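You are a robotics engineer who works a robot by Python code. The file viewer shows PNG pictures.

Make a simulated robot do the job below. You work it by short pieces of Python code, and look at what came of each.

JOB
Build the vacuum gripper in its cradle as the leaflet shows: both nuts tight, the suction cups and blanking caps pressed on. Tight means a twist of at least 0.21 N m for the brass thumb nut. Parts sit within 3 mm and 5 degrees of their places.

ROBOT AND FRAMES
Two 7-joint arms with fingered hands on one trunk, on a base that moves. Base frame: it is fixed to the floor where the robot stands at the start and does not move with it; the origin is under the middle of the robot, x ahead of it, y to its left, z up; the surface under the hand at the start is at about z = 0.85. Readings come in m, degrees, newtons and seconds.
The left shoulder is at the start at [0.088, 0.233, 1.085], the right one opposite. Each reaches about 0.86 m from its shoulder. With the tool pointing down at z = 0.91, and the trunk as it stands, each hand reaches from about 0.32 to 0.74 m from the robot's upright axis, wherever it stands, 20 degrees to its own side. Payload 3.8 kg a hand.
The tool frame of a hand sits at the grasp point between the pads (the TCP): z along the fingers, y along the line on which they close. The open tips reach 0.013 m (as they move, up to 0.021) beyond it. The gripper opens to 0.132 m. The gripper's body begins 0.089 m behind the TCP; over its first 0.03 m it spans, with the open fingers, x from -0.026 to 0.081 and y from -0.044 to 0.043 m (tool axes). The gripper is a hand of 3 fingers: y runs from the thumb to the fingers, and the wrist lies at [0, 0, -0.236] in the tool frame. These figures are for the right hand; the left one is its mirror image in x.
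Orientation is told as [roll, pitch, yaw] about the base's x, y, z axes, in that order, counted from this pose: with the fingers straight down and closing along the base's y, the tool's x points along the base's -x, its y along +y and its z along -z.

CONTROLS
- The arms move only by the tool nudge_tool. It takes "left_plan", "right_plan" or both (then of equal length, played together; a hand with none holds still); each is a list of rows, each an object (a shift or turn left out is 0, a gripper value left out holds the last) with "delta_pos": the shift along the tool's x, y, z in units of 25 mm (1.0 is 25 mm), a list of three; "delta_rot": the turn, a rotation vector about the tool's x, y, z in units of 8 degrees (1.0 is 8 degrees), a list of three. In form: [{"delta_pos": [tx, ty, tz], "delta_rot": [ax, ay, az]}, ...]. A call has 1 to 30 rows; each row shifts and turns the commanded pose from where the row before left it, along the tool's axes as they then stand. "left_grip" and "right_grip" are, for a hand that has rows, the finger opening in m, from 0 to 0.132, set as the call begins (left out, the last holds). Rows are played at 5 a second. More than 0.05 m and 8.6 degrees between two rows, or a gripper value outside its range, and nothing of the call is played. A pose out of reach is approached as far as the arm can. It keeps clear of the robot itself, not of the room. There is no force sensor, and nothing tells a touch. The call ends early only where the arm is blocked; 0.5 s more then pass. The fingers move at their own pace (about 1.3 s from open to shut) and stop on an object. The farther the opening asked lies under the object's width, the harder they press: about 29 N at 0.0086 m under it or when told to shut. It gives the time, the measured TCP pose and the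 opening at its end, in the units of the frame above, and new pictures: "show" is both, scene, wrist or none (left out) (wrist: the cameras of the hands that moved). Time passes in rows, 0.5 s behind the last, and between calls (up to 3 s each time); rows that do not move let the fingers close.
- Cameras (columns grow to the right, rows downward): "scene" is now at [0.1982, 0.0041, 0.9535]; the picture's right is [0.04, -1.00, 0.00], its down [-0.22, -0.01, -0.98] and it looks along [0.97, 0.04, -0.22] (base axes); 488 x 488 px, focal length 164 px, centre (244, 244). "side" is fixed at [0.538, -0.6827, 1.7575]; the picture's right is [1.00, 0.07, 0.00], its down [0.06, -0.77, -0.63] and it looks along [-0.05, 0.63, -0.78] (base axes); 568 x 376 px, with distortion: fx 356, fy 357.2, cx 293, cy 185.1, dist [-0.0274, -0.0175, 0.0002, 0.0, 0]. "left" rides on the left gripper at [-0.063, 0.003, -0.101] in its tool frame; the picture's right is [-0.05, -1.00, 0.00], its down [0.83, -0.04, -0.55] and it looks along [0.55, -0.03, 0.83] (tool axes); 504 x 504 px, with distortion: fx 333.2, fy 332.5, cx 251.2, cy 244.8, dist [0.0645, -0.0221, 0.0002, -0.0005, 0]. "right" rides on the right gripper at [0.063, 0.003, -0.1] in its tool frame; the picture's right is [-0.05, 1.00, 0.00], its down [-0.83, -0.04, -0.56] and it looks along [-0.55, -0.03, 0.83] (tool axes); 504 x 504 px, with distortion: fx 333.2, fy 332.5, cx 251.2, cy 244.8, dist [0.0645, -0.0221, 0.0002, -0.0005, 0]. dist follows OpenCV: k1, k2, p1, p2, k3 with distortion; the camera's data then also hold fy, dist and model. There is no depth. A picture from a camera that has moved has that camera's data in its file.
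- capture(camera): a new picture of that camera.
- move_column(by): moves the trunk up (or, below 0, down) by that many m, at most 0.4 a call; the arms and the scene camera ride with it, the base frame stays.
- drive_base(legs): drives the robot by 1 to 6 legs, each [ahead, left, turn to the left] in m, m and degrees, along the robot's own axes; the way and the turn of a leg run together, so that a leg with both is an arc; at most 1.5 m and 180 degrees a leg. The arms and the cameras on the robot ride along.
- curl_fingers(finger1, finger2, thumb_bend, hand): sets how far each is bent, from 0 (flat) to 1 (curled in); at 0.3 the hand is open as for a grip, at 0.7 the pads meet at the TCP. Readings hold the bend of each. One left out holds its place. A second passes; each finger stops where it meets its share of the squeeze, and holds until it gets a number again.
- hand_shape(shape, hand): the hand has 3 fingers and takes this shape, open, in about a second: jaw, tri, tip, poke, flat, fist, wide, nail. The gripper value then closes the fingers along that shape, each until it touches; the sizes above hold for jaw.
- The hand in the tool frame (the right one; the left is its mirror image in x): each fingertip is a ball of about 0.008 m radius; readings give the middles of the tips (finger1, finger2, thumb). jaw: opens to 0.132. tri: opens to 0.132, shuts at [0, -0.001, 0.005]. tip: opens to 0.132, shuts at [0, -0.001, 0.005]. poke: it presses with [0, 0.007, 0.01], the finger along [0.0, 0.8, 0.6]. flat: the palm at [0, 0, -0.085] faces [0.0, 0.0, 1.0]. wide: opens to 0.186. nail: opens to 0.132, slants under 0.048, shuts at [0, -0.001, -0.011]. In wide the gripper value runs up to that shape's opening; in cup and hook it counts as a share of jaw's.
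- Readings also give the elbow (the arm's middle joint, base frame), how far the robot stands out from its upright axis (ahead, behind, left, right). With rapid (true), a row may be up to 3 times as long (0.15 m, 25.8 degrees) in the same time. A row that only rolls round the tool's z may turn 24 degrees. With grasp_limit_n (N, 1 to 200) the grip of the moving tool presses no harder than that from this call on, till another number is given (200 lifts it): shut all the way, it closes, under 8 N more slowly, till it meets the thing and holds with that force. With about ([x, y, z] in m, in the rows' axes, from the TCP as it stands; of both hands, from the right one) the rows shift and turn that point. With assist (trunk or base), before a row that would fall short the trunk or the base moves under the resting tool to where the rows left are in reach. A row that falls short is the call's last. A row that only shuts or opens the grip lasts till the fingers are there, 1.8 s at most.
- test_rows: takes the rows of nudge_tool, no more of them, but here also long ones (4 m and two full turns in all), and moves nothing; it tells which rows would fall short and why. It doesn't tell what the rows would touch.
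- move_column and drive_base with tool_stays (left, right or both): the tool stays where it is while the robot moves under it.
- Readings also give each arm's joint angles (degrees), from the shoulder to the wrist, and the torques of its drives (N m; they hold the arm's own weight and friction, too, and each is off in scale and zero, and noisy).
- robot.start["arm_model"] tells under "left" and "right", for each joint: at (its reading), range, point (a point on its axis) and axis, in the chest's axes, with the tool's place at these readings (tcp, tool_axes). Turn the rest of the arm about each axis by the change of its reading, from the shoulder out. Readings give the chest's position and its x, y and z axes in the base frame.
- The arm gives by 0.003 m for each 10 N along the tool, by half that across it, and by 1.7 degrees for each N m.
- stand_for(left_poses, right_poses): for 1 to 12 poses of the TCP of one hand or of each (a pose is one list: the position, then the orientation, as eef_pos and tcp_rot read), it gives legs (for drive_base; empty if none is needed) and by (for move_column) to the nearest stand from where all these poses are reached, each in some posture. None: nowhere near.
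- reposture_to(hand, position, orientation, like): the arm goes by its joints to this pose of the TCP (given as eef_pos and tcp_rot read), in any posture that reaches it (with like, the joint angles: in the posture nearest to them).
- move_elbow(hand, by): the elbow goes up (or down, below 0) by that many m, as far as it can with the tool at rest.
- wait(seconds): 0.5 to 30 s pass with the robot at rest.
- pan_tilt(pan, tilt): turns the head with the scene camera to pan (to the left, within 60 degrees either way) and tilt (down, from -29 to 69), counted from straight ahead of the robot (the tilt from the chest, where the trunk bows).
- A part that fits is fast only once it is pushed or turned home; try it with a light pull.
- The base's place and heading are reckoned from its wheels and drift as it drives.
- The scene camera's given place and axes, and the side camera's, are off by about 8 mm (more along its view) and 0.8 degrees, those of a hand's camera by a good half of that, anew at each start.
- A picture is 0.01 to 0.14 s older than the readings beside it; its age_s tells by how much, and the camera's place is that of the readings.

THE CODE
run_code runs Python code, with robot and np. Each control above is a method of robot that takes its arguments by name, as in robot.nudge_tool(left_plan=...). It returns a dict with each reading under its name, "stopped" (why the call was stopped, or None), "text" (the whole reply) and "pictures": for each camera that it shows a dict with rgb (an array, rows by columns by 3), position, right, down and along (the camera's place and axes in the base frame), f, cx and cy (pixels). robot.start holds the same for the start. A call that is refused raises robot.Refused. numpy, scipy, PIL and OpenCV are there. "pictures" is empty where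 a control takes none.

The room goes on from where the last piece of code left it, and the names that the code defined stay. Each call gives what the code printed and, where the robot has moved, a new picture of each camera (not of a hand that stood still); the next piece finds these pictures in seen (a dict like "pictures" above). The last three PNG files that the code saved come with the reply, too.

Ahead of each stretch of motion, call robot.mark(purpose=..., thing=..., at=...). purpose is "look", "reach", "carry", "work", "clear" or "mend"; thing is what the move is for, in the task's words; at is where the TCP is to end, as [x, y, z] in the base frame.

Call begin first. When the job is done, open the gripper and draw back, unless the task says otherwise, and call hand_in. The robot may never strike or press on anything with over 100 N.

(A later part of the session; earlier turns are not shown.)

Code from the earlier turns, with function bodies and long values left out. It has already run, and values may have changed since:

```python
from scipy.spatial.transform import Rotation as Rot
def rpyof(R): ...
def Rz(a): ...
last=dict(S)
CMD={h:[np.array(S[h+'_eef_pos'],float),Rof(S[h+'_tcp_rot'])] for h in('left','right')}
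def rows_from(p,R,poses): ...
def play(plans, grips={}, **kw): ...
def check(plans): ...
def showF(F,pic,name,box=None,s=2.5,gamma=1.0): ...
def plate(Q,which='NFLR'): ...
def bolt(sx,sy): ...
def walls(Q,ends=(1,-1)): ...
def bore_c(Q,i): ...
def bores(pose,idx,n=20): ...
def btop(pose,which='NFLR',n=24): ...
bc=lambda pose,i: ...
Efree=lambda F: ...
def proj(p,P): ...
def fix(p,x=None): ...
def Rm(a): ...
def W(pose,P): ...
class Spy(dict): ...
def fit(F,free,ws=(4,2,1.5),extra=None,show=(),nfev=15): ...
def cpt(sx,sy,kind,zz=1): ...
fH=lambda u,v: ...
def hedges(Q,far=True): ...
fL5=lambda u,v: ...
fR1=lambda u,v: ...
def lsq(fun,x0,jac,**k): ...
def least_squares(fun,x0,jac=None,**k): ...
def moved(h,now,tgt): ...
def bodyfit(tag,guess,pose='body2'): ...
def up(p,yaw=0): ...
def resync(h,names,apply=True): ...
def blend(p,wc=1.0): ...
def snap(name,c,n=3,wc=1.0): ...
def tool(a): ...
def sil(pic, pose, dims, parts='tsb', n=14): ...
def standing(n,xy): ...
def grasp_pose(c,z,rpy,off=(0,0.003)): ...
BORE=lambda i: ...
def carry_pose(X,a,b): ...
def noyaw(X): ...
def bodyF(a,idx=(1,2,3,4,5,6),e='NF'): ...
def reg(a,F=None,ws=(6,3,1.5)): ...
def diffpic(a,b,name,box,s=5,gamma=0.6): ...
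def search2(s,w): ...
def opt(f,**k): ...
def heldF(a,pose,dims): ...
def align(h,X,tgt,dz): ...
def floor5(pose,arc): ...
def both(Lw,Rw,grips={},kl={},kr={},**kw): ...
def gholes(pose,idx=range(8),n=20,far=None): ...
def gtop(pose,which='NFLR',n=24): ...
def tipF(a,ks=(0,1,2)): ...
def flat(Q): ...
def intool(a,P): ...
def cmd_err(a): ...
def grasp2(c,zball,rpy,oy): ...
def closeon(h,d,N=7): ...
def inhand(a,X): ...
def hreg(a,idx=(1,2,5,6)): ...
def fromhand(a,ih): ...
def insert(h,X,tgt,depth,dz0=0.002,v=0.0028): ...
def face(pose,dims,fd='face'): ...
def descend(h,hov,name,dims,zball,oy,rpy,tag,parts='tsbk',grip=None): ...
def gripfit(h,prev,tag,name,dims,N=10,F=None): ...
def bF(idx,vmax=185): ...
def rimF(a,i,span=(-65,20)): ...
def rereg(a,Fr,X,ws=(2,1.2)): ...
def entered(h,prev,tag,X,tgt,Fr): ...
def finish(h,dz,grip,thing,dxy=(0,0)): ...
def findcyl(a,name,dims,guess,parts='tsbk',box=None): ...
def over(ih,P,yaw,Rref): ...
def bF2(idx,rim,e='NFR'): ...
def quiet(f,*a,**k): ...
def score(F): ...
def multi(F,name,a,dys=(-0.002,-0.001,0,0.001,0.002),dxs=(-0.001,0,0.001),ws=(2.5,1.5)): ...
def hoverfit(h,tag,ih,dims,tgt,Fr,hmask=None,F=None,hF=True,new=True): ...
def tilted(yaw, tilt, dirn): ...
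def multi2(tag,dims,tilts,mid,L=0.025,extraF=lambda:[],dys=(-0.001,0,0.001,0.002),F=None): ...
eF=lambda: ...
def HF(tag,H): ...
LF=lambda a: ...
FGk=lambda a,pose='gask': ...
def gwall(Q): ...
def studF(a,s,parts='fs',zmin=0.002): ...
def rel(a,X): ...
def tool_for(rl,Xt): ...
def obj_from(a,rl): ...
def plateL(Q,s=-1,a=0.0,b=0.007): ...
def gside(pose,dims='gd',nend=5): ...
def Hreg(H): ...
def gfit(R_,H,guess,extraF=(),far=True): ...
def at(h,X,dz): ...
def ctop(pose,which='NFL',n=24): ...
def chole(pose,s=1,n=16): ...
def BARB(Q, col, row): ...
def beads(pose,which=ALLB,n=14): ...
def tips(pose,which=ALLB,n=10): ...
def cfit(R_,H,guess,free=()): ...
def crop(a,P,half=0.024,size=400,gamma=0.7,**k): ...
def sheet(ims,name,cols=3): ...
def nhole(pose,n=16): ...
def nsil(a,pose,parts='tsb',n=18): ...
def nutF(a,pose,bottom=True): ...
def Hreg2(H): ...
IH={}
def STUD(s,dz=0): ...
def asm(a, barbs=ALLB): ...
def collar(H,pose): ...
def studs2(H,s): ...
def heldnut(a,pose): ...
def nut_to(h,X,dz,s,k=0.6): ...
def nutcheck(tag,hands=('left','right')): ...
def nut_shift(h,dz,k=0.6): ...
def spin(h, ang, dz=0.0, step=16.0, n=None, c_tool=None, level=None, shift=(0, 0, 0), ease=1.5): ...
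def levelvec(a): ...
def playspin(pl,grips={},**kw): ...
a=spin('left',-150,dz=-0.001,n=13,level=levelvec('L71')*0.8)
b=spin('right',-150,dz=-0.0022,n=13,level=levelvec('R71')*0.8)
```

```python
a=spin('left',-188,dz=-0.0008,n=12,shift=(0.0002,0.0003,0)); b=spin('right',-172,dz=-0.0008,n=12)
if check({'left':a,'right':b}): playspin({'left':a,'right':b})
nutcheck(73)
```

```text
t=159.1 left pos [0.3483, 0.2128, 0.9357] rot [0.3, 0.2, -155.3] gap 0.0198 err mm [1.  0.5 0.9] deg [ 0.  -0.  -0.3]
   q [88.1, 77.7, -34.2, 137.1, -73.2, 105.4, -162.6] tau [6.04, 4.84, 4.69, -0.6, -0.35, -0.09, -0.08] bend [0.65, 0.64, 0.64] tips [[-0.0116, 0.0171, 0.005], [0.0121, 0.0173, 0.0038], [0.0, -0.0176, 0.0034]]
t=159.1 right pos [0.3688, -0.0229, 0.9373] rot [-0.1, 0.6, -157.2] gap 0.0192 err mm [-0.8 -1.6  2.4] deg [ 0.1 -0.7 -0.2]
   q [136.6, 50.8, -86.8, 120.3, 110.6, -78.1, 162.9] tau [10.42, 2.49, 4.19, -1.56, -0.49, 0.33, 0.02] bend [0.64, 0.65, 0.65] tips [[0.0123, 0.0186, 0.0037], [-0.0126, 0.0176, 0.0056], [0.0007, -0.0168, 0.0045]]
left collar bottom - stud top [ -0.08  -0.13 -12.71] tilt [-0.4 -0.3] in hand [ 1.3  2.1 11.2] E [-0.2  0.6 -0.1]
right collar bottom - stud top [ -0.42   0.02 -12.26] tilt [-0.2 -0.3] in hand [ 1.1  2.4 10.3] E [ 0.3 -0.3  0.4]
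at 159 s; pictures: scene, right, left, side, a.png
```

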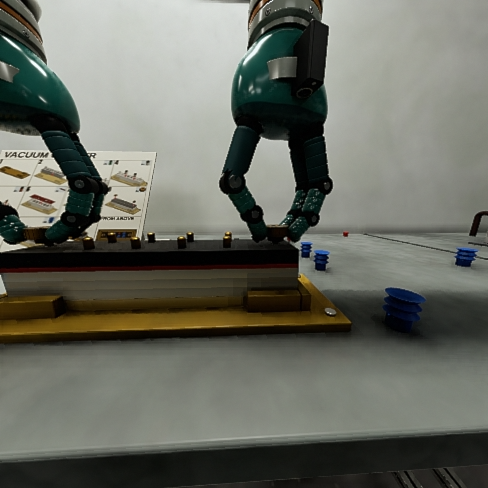

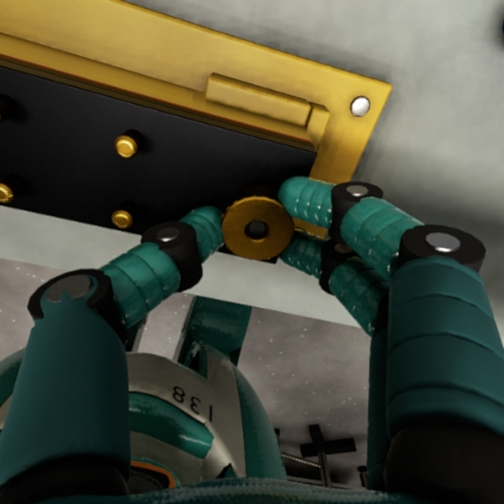

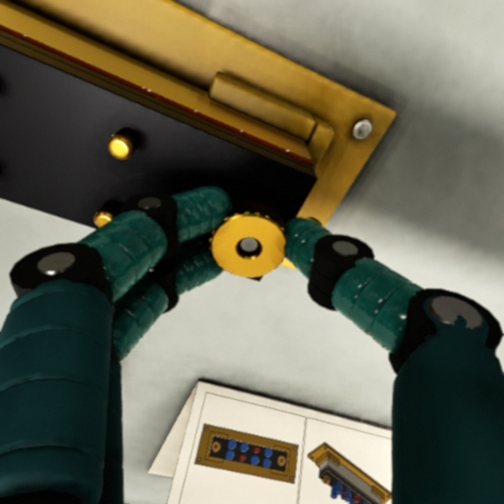

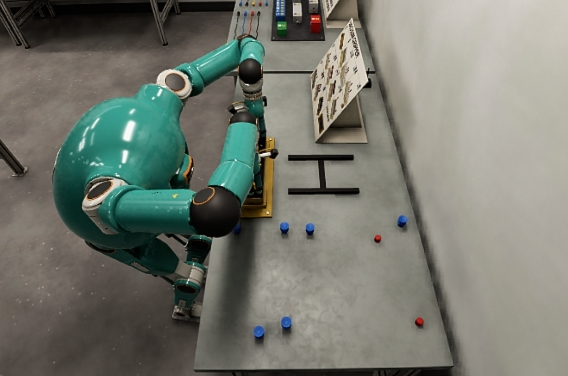

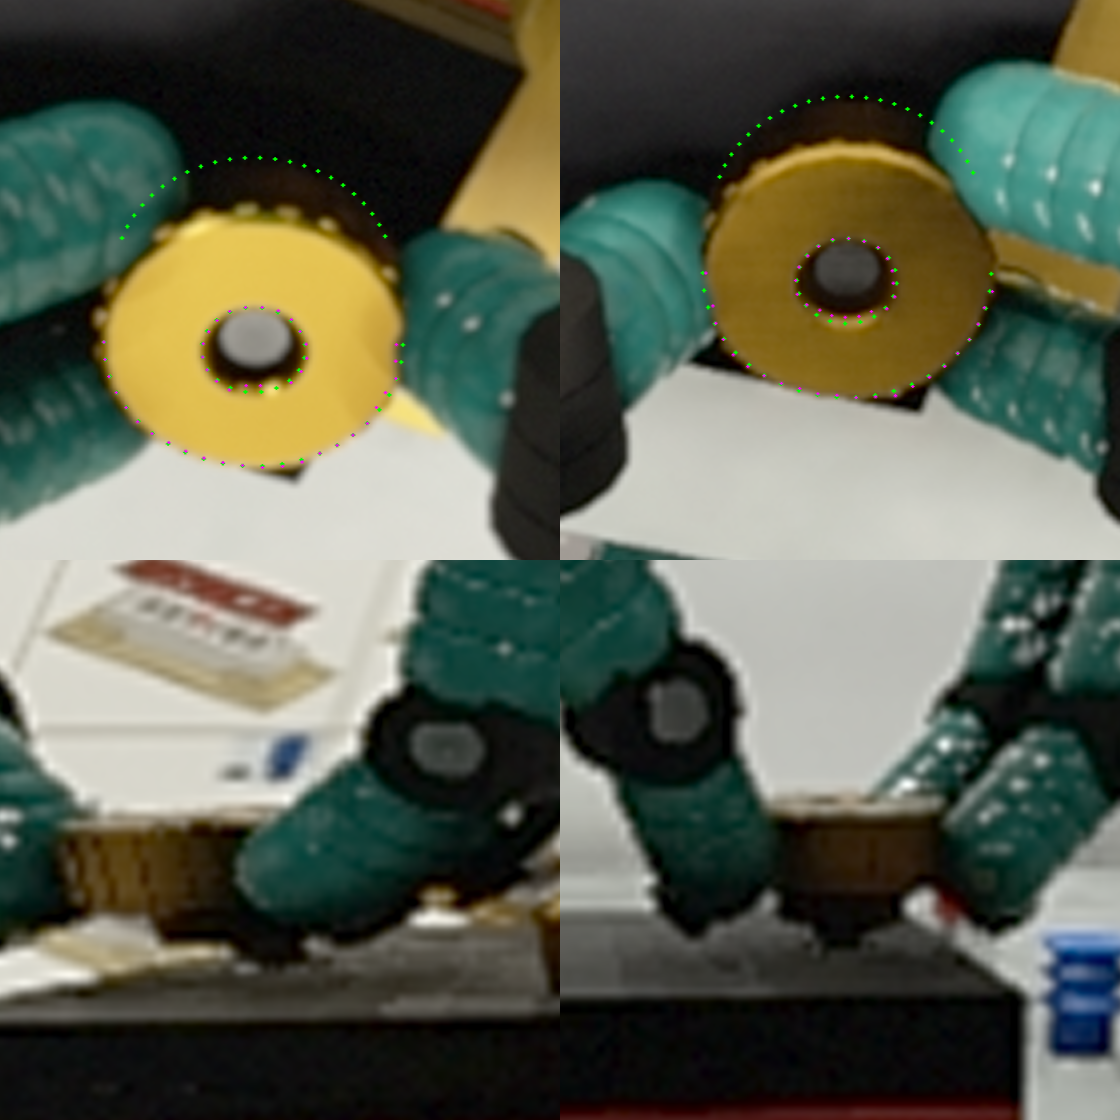

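```python
def holdrows(h,dz,n=2,shift=(0,0,0)): p,R=CMD[h]; return [(p+(np.array(shift)+[0,0,dz])*min(1,(i+1)/n),R) for i in range(n)]
def seq(h,pre,**k):
    sv=CMD[h]; CMD[h]=list(pre[-1]); out=pre+spin(h,**k); CMD[h]=sv; return out
def back(angs,dzs,grip=0.038):
    pl={h:seq(h,holdrows(h,dzs[h],2),ang=angs[h],n=17,step=22) for h in angs}
    if check(pl): return playspin(pl,{h:grip for h in pl})
def fwd(angs,dz,N=12,n=18):
    pl={h:seq(h,holdrows(h,0,2),ang=-angs[h],dz=dz*angs[h]/330,n=n,step=20) for h in angs}
    if check(pl): return playspin(pl,{h:0.0 for h in pl},grasp_limit_n=N)
IH['left']=(np.array([0.0008,0.0021,0.012]),IH['left'][1]); IH['right']=(np.array([0.0008,0.0023,0.012]),IH['right'][1])
back({'left':328,'right':328},{'left':0.002,'right':0.004})
nutcheck(74)
```

```text
t=163.3 left pos [0.3514, 0.2132, 0.9367] rot [-0.1, 0.3, 173.1] gap 0.0376 err mm [ 3.   0.2 -0.2] deg [ 0.3 -0.   0.1]
   q [107.8, 86.6, -59.3, 138.0, -71.1, 92.4, 161.7] tau [7.47, 3.3, 6.23, -1.39, 0.05, 0.05, -0.05] bend [0.58, 0.59, 0.59] tips [[-0.0119, 0.0272, 0.0048], [0.0123, 0.0273, 0.0053], [-0.0001, -0.028, 0.0044]]
t=163.3 right pos [0.3704, -0.0213, 0.9364] rot [-0.2, 0.1, 171.3] gap 0.037 err mm [-0.4 -0.6 -2.5] deg [-0.1 -0.4  0.3]
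   q [113.4, 44.0, -59.3, 119.4, 100.1, -101.3, -159.5] tau [13.21, 3.62, 6.28, -1.0, -0.15, 0.04, 0.01] bend [0.59, 0.59, 0.59] tips [[0.0123, 0.027, 0.0064], [-0.0123, 0.0273, 0.0051], [-0.0005, -0.0279, 0.0043]]
left collar bottom - stud top [ -0.71   0.35 -11.69] tilt [-0.6  0.9] in hand [-0.4  1.6  9.5] E [ 0.1 -0.   1.4]
right collar bottom - stud top [ -0.56   0.25 -12.23] tilt [0.6 0.6] in hand [ 1.3  1.9 10.9] E [ 0.5 -0.5  1. ]
at 163 s; pictures: scene, right, left, side, a.png
```

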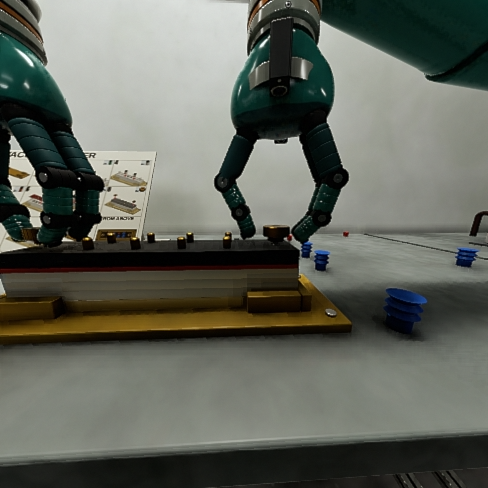

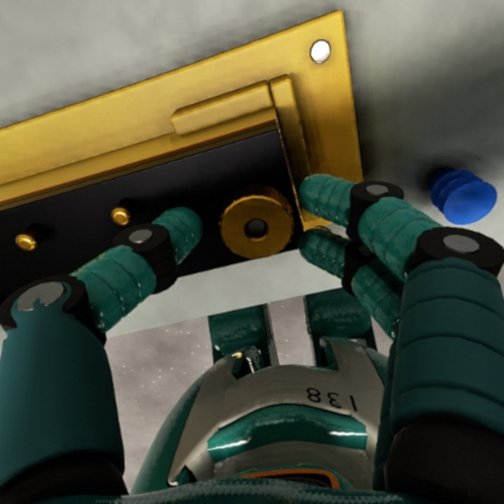

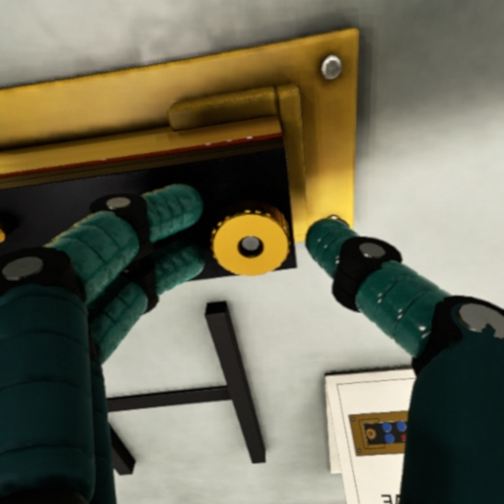

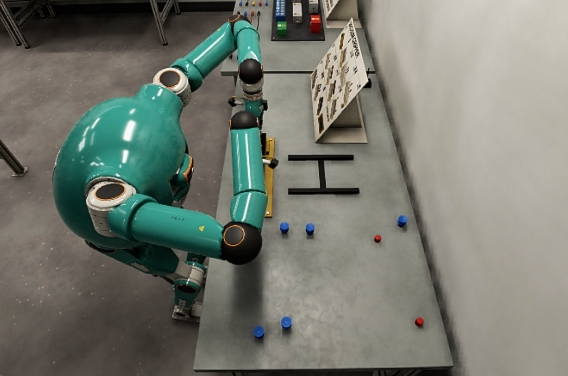

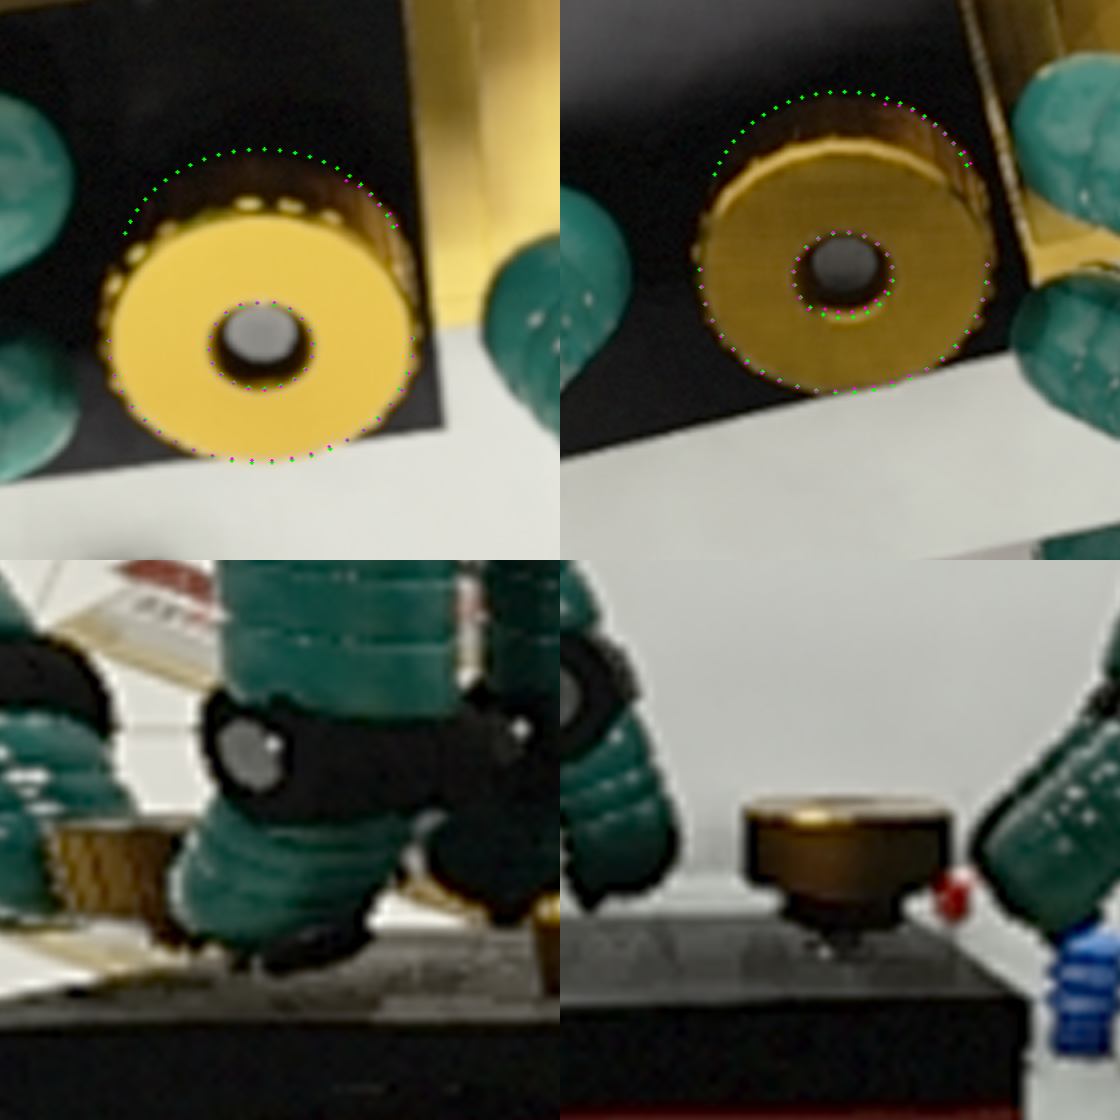

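```python
CT={'left':np.array([0.0006,0.002,0.011]),'right':np.array([0.0008,0.0022,0.011])}
def setct():
    for h in CT: IH[h]=(CT[h].copy(),np.array([0,0,-1.0]))
setct()
fwd({'left':328,'right':326},-0.001)
nutcheck(75); setct()
```

```text
t=168.7 left pos [0.3488, 0.2143, 0.936] rot [0.1, 0.0, -155.0] gap 0.0189 err mm [1.4 1.8 0.1] deg [ 0.1  0.3 -0. ]
   q [88.2, 77.8, -34.3, 137.1, -73.1, 105.3, -162.4] tau [7.53, 4.89, 6.22, -0.76, 0.01, -0.34, 0.01] bend [0.64, 0.64, 0.65] tips [[-0.0125, 0.0173, 0.0049], [0.0126, 0.0187, 0.0051], [-0.0001, -0.0173, 0.0038]]
t=168.7 right pos [0.3694, -0.022, 0.9355] rot [-0.1, 0.3, -155.0] gap 0.0189 err mm [-0.2 -0.7 -2.4] deg [-0.  -0.5  0. ]
   q [135.7, 50.8, -85.7, 120.2, 110.4, -79.1, 160.9] tau [12.6, 2.65, 5.52, -1.7, 0.04, 0.03, 0.03] bend [0.64, 0.64, 0.64] tips [[0.0122, 0.0179, 0.0061], [-0.012, 0.0184, 0.0043], [-0.0002, -0.0177, 0.0039]]
left collar bottom - stud top [  0.29   0.08 -13.99] tilt [-0.7 -0.2] in hand [ 1.   2.2 11.1] E [-0.6  0.   1.4]
right collar bottom - stud top [ -0.9    0.04 -13.46] tilt [-0.2 -0.3] in hand [ 0.2  2.1 11.3] E [-0.  -0.8  1. ]
at 169 s; pictures: scene, right, left, side, a.png
```

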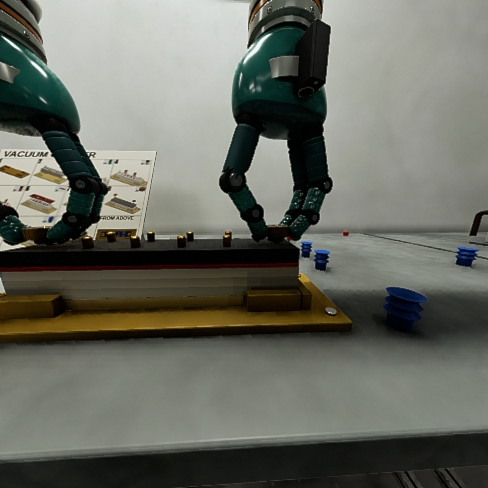

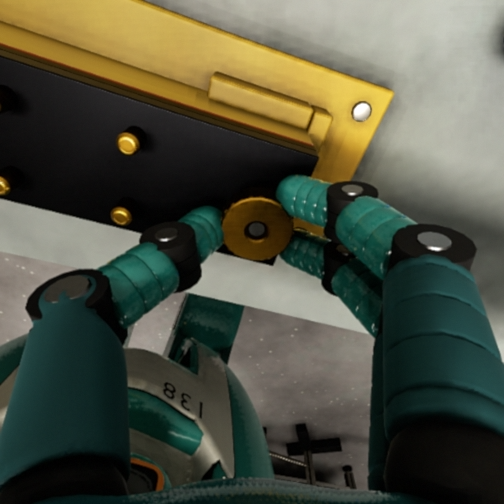

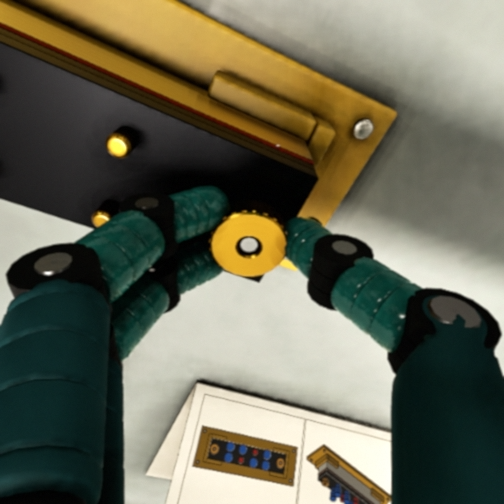

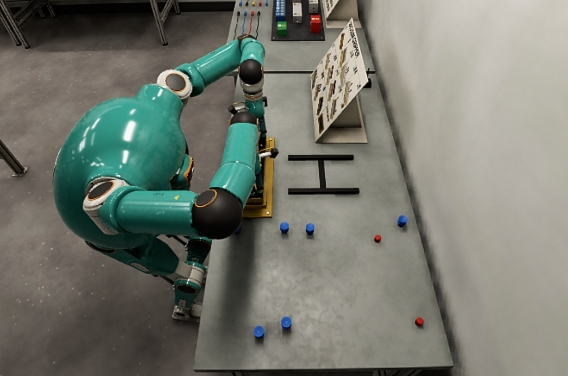

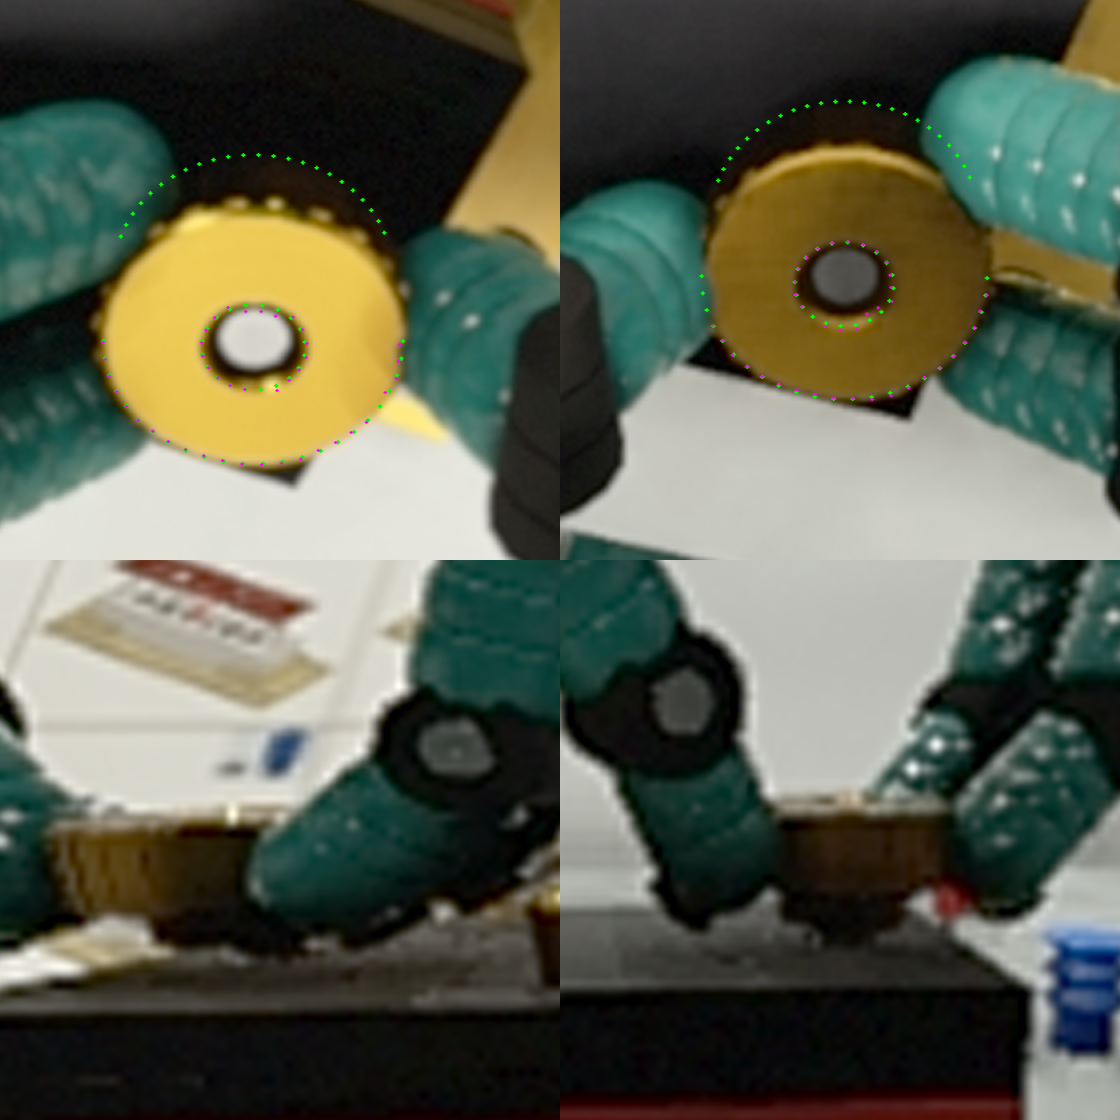

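```python
back({'left':330,'right':330},{'left':0.0008,'right':0.0008})
fwd({'left':330,'right':330},-0.0011)
nutcheck(76); setct()
```

```text
t=173.7 left pos [0.3512, 0.213, 0.936] rot [-0.3, 0.1, 175.1] gap 0.036 err mm [ 2.9  0.1 -0.7] deg [0.5 0.2 0.1]
   q [108.9, 86.7, -60.7, 137.9, -71.0, 92.1, 163.4] tau [6.82, 3.51, 6.39, -1.29, 0.09, -0.18, -0.06] bend [0.58, 0.58, 0.59] tips [[-0.0118, 0.026, 0.0065], [0.0117, 0.0272, 0.005], [0.0003, -0.028, 0.0042]]
t=173.7 right pos [0.3706, -0.0213, 0.9366] rot [-0.4, 0.3, 175.1] gap 0.037 err mm [-0.1 -0.6 -2.1] deg [ 0.1 -0.6  0.1]
   q [112.8, 43.7, -58.5, 119.6, 99.7, -102.0, -163.1] tau [12.54, 3.18, 6.28, -1.06, -0.03, -0.04, -0.04] bend [0.58, 0.58, 0.59] tips [[0.0123, 0.0264, 0.0049], [-0.0125, 0.0273, 0.0051], [0.0, -0.0279, 0.0045]]
t=179.0 left pos [0.3492, 0.2137, 0.9341] rot [0.0, 0.3, -154.8] gap 0.0172 err mm [ 1.8  1.2 -1.5] deg [0.3 0.  0.2]
   q [88.7, 78.2, -35.7, 137.4, -73.6, 104.5, -162.4] tau [8.49, 4.49, 7.28, -1.13, 0.08, -1.09, -0.07] bend [0.64, 0.64, 0.66] tips [[-0.0114, 0.0183, 0.0063], [0.0113, 0.0196, 0.0049], [-0.0002, -0.0171, 0.0032]]
t=179.0 right pos [0.3683, -0.0219, 0.935] rot [0.0, 0.5, -155.2] gap 0.0197 err mm [-1.3 -0.6 -2.6] deg [-0.  -0.7 -0.2]
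   q [135.4, 50.7, -85.8, 120.4, 110.1, -78.8, 161.4] tau [13.03, 3.45, 5.77, -2.99, -0.64, -0.03, 0.04] bend [0.63, 0.64, 0.65] tips [[0.0121, 0.0195, 0.0047], [-0.0127, 0.0171, 0.0053], [-0.0003, -0.0169, 0.0046]]
left collar bottom - stud top [  0.42   0.03 -14.95] tilt [-0.5 -0.8] in hand [ 1.3  2.5 10.8] E [-0.4 -0.3  1.1]
right collar bottom - stud top [ -1.38  -0.01 -14.94] tilt [-0.7  0.6] in hand [ 0.7  2.5 11.3] E [ 0.6 -0.8  1.9]
at 179 s; pictures: scene, side, a.png
```

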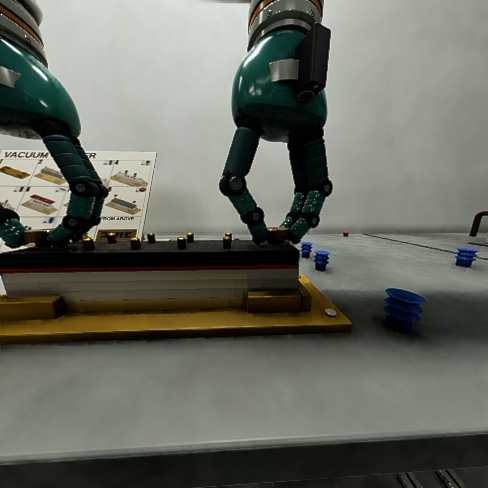

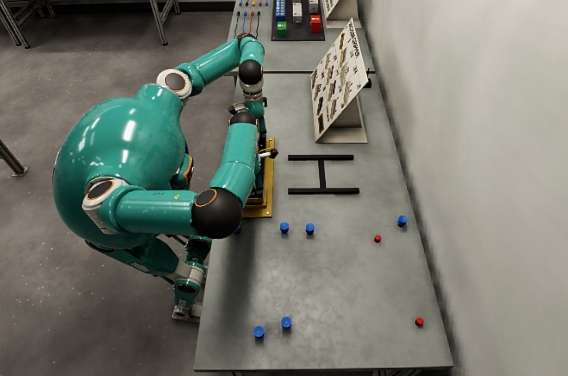

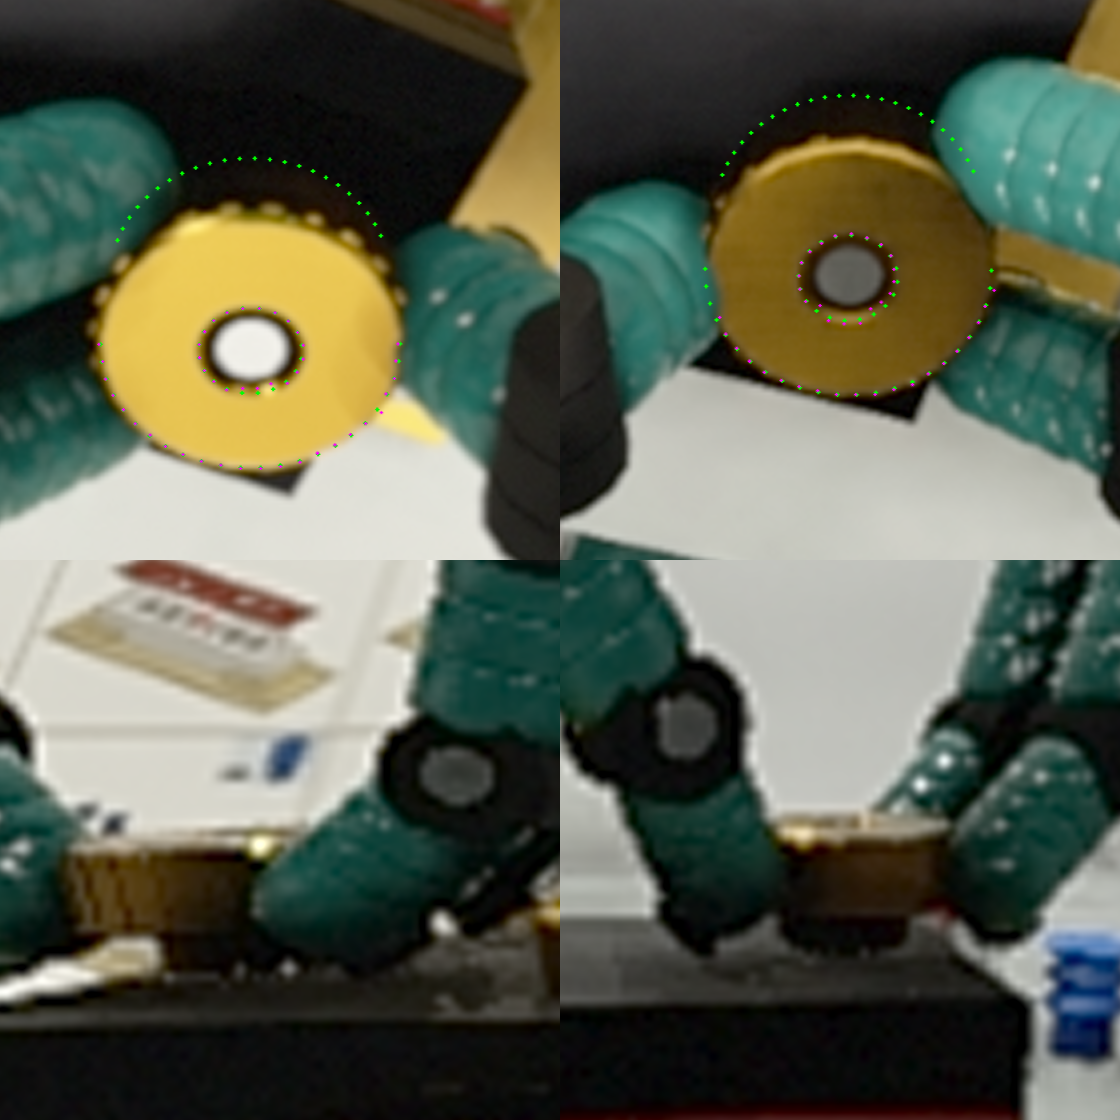

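```python
back({'left':330,'right':330},{'left':0.0008,'right':0.0008})
fwd({'left':330,'right':330},-0.0012,N=15)
nutcheck(77); setct()
```

```text
t=184.1 left pos [0.3511, 0.2127, 0.9355] rot [-0.3, 0.1, 175.1] gap 0.0374 err mm [ 2.8 -0.2 -0.9] deg [0.5 0.2 0.1]
   q [108.5, 86.6, -60.6, 137.9, -71.3, 92.0, 163.4] tau [7.2, 3.41, 6.83, -1.05, 0.05, -0.04, -0.06] bend [0.58, 0.58, 0.59] tips [[-0.0116, 0.0271, 0.0055], [0.0123, 0.0267, 0.0053], [-0.0011, -0.0272, 0.0048]]
t=184.1 right pos [0.37, -0.022, 0.9362] rot [-0.4, 0.3, 175.1] gap 0.037 err mm [-0.7 -1.3 -2.2] deg [ 0.1 -0.6  0.1]
   q [112.3, 43.6, -58.2, 119.7, 99.3, -102.2, -163.2] tau [12.99, 3.13, 6.46, -0.73, -0.01, -0.04, -0.02] bend [0.58, 0.58, 0.59] tips [[0.0121, 0.0269, 0.0051], [-0.0121, 0.0267, 0.0049], [0.0001, -0.0282, 0.0034]]
t=189.4 left pos [0.3499, 0.2129, 0.9332] rot [0.2, 0.4, -155.1] gap 0.0195 err mm [ 2.5  0.4 -2. ] deg [ 0.2 -0.1 -0.1]
   q [88.8, 78.4, -36.1, 137.4, -73.9, 104.1, -162.7] tau [7.89, 5.55, 6.69, -0.88, 0.12, -0.39, 0.06] bend [0.64, 0.64, 0.64] tips [[-0.0117, 0.0173, 0.0055], [0.0118, 0.0174, 0.0044], [0.0006, -0.0186, 0.0042]]
t=189.4 right pos [0.3693, -0.0221, 0.9339] rot [0.0, 0.3, -155.1] gap 0.0186 err mm [-0.3 -0.8 -3.3] deg [-0.1 -0.5 -0.1]
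   q [135.2, 50.4, -85.7, 120.3, 109.9, -79.1, 161.4] tau [12.53, 3.55, 5.78, -1.52, 0.21, -0.14, -0.05] bend [0.64, 0.64, 0.65] tips [[0.0122, 0.0179, 0.0042], [-0.0122, 0.0177, 0.0047], [-0.0006, -0.0167, 0.0041]]
left collar bottom - stud top [  0.34   0.01 -15.87] tilt [-0.6 -1.2] in hand [ 0.5  1.7 11.1] E [-0.4  0.   1.4]
right collar bottom - stud top [ -1.86  -0.33 -16.86] tilt [ 0.2 -0.4] in hand [-0.5  2.4 12.7] E [ 0.2 -0.6  1.5]
at 189 s; pictures: scene, side, a.png
```

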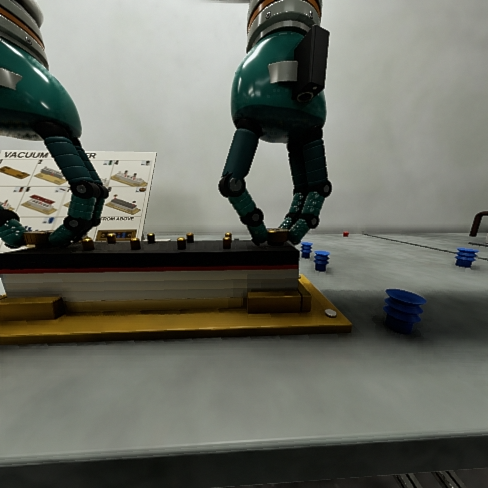

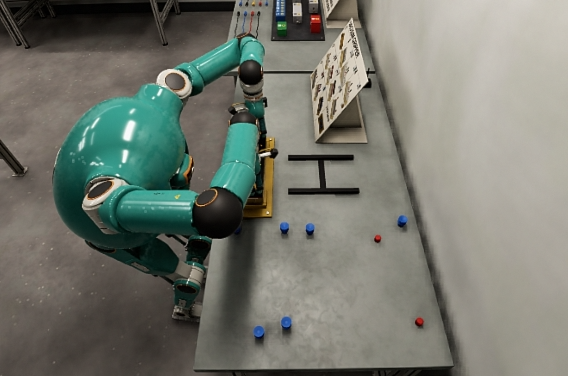

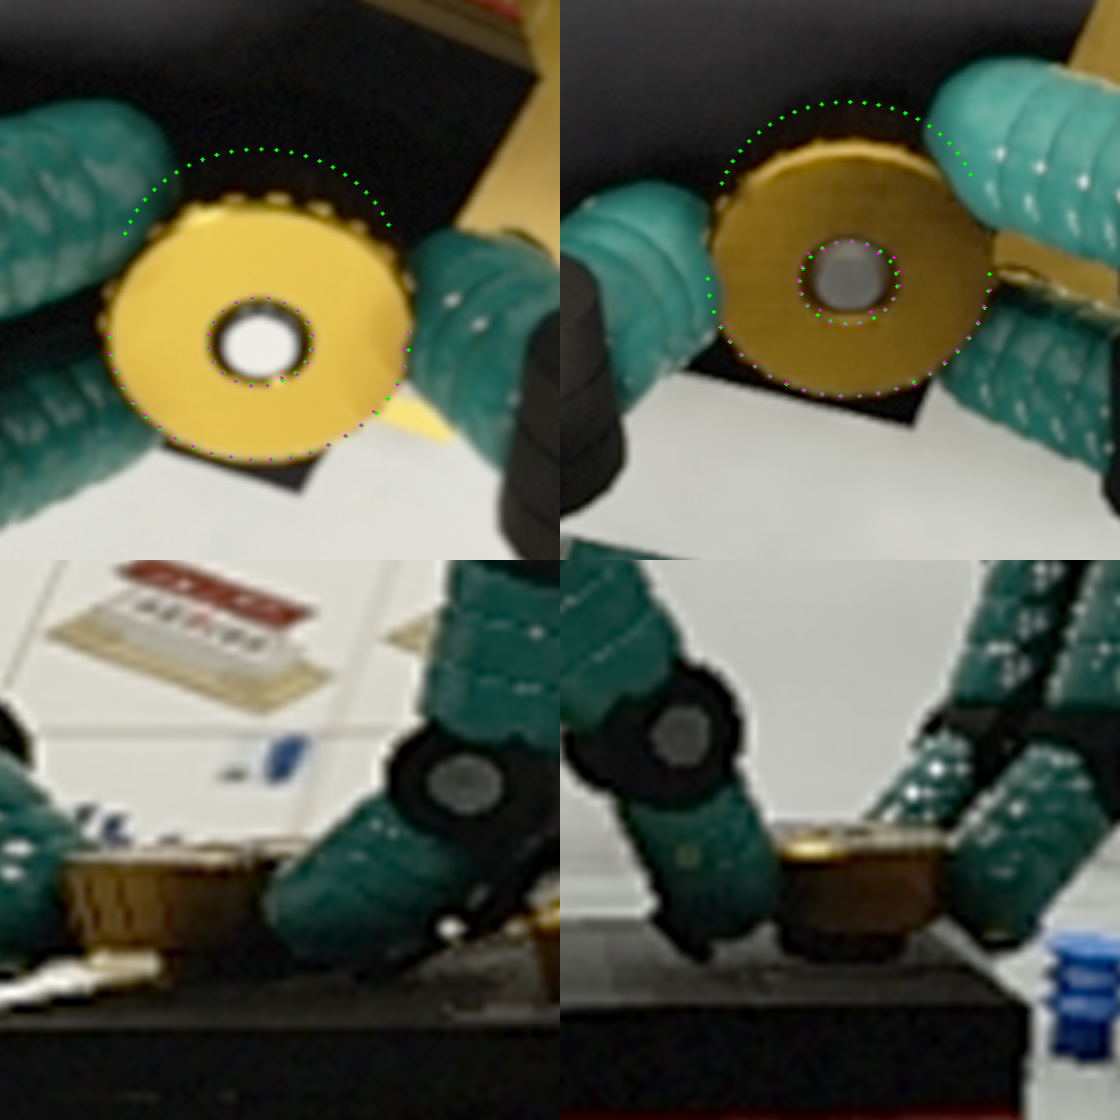

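```python
back({'left':330,'right':330},{'left':0.0011,'right':0.0011})
fwd({'left':150,'right':150},-0.0011,N=20,n=10)
nutcheck(78); setct()
```

```text
t=194.4 left pos [0.3521, 0.2139, 0.9343] rot [0.2, 0.4, 175.1] gap 0.0375 err mm [ 3.8  1.  -2. ] deg [-0.  -0.1  0.1]
   q [108.2, 87.0, -60.5, 138.2, -71.5, 91.4, 163.3] tau [6.92, 4.21, 7.01, -0.95, 0.11, -0.17, -0.07] bend [0.58, 0.59, 0.59] tips [[-0.012, 0.0268, 0.0056], [0.0119, 0.0271, 0.0044], [-0.0002, -0.0283, 0.0039]]
t=194.4 right pos [0.3707, -0.0211, 0.9348] rot [-0.5, 0.1, 175.2] gap 0.0369 err mm [ 0.  -0.4 -3.5] deg [ 0.2 -0.4  0.2]
   q [112.4, 43.8, -58.7, 119.7, 99.5, -101.6, -163.3] tau [13.12, 3.25, 6.37, -0.58, -0.12, 0.01, 0.05] bend [0.58, 0.58, 0.59] tips [[0.0115, 0.0265, 0.0064], [-0.0123, 0.0269, 0.0062], [0.0008, -0.0278, 0.0039]]
t=198.1 left pos [0.3549, 0.2099, 0.9343] rot [-0.2, -0.1, 25.0] gap 0.0164 err mm [ 4.7  0.6 -1.5] deg [ 0.1  0.1 -0. ]
   q [100.7, 83.8, -50.5, 137.2, -71.9, 96.2, 14.9] tau [7.18, 5.2, 6.67, -1.1, -0.22, 0.52, -0.06] bend [0.68, 0.67, 0.65] tips [[-0.0124, 0.0107, 0.0036], [0.0124, 0.0142, 0.0041], [0.0004, -0.014, 0.0016]]
t=198.1 right pos [0.3726, -0.0265, 0.9343] rot [0.1, -0.4, 24.8] gap 0.0159 err mm [-0.3 -1.9 -3.5] deg [ 0.  -0.6 -0.2]
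   q [120.7, 48.3, -68.2, 120.2, 103.5, -93.1, -15.1] tau [13.33, 2.36, 6.5, -1.13, -0.13, 0.58, -0.04] bend [0.67, 0.67, 0.66] tips [[0.0131, 0.0135, 0.0034], [-0.0121, 0.0123, 0.0036], [0.0002, -0.0137, 0.0036]]
left collar bottom - stud top [ -1.1   -0.8  -16.77] tilt [-0.3 -1.1] in hand [ 1.2  2.  11.9] E [-0.2 -0.3  2. ]
right collar bottom - stud top [ -0.1   -0.   -15.63] tilt [-0.5  0.2] in hand [ 0.1  2.2 12. ] E [-0.1 -1.   1.2]
at 198 s; pictures: scene, right, left, side, a.png
```

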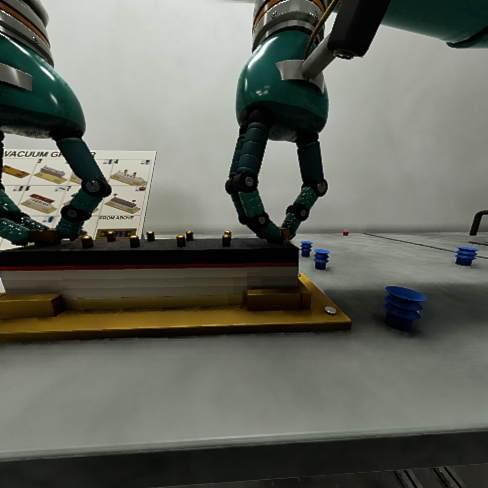

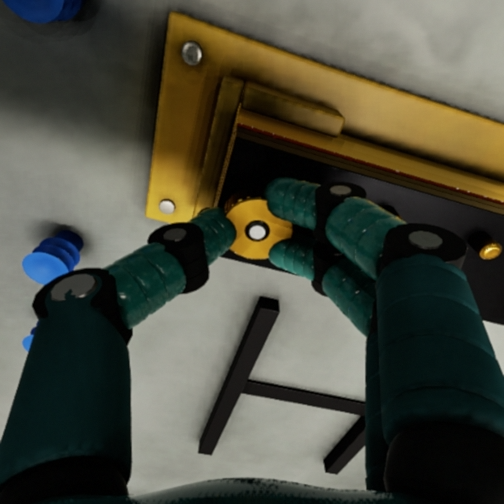

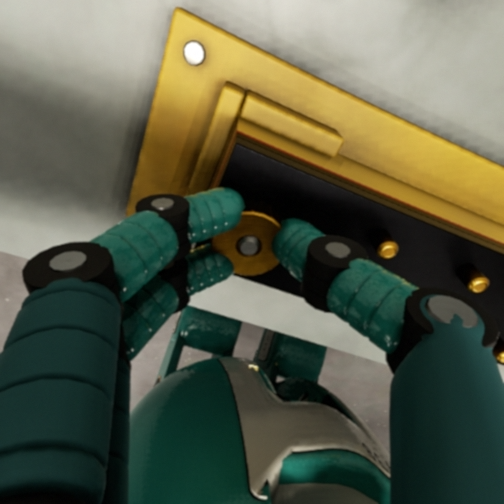

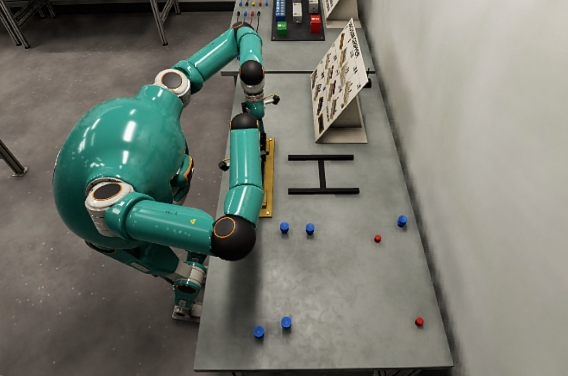

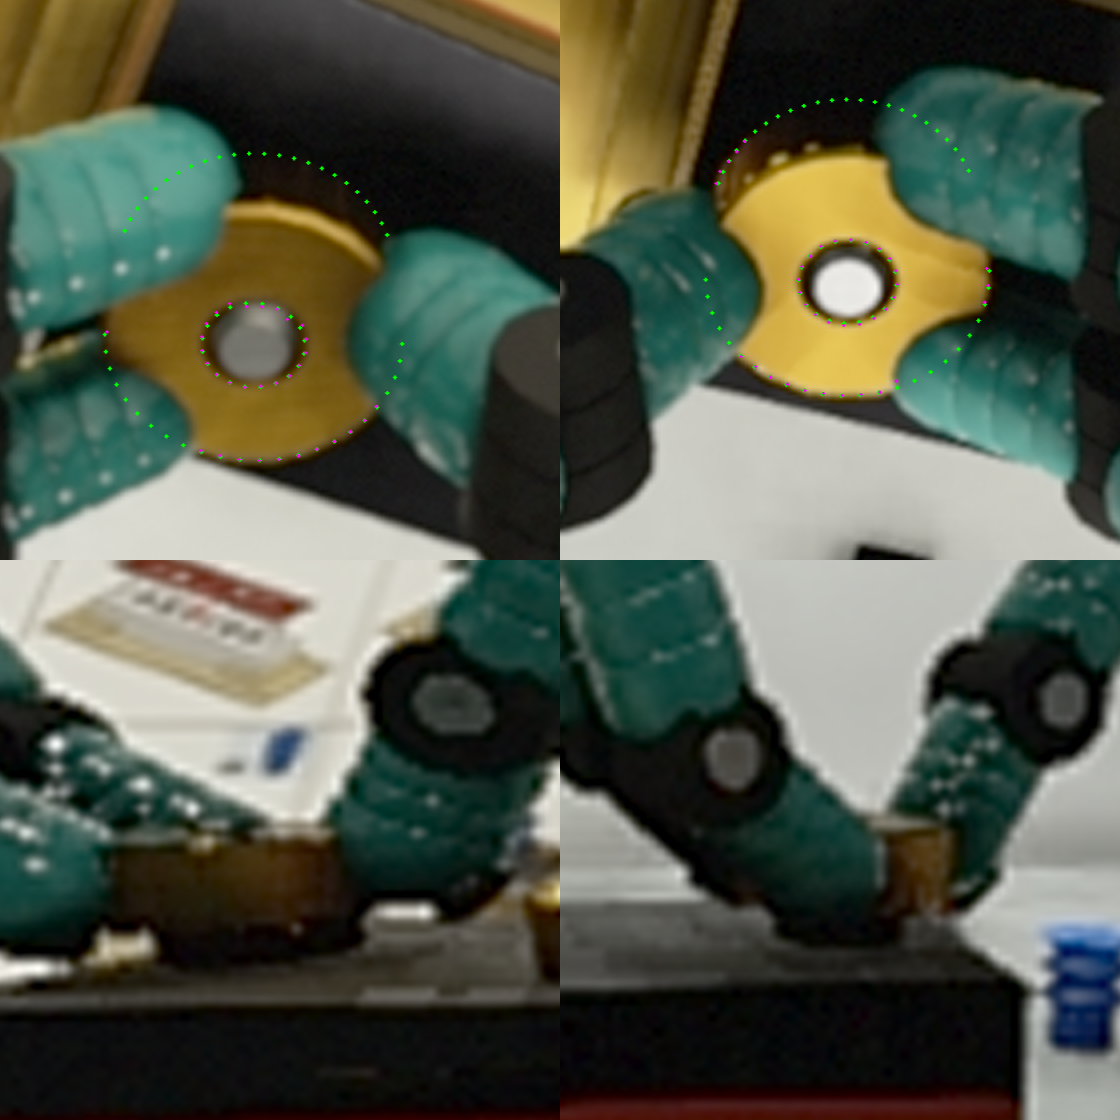

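```python
def turn(angs,dz=-0.0011,N=None,n=None,step=16):
    n=n or int(np.ceil(max(angs.values())/step+1.5))
    pl={h:spin(h,-angs[h],dz=dz*angs[h]/330,n=n,step=step) for h in angs}
    if check(pl): return playspin(pl,**({'grasp_limit_n':N} if N else {}))
turn({'left':90,'right':90},N=16)
if abs(last['left_joint torques'][6])<0.15 and abs(last['right_joint torques'][6])<0.15: turn({'left':90,'right':90})
nutcheck(79); setct()
```

```text
t=200.2 left pos [0.3483, 0.2101, 0.9332] rot [0.3, 0.1, -64.8] gap 0.0156 err mm [ 1.1  0.6 -2.3] deg [0.4 0.1 0.2]
   q [95.9, 81.8, -44.1, 137.7, -72.2, 99.5, -73.2] tau [7.97, 4.45, 7.22, -1.44, -0.82, -0.79, -0.26] bend [0.67, 0.68, 0.65] tips [[-0.0119, 0.0139, 0.0041], [0.0126, 0.0123, 0.0038], [0.0002, -0.015, 0.0028]]
t=200.2 right pos [0.3679, -0.0249, 0.935] rot [0.3, 0.1, -64.9] gap 0.0155 err mm [-1.7 -0.3 -2.5] deg [-0.  -0.5  0.1]
   q [127.2, 50.1, -75.7, 120.8, 106.5, -86.8, 73.6] tau [12.67, 3.23, 6.16, -1.8, 0.03, -0.04, 0.19] bend [0.67, 0.67, 0.66] tips [[0.0131, 0.0135, 0.0034], [-0.012, 0.0145, 0.0033], [0.0002, -0.0137, 0.0036]]
left collar bottom - stud top [ -0.88   0.82 -16.23] tilt [0.8 0.3] in hand [-0.3  1.7 11.8] E [-1.3  0.3  1. ]
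right collar bottom - stud top [ -0.35  -0.85 -16.8 ] tilt [1.3 0.6] in hand [-0.8  2.3 13.7] E [ 0.2 -0.2  0.9]
at 200 s; pictures: scene, right, left, side, a.png
```

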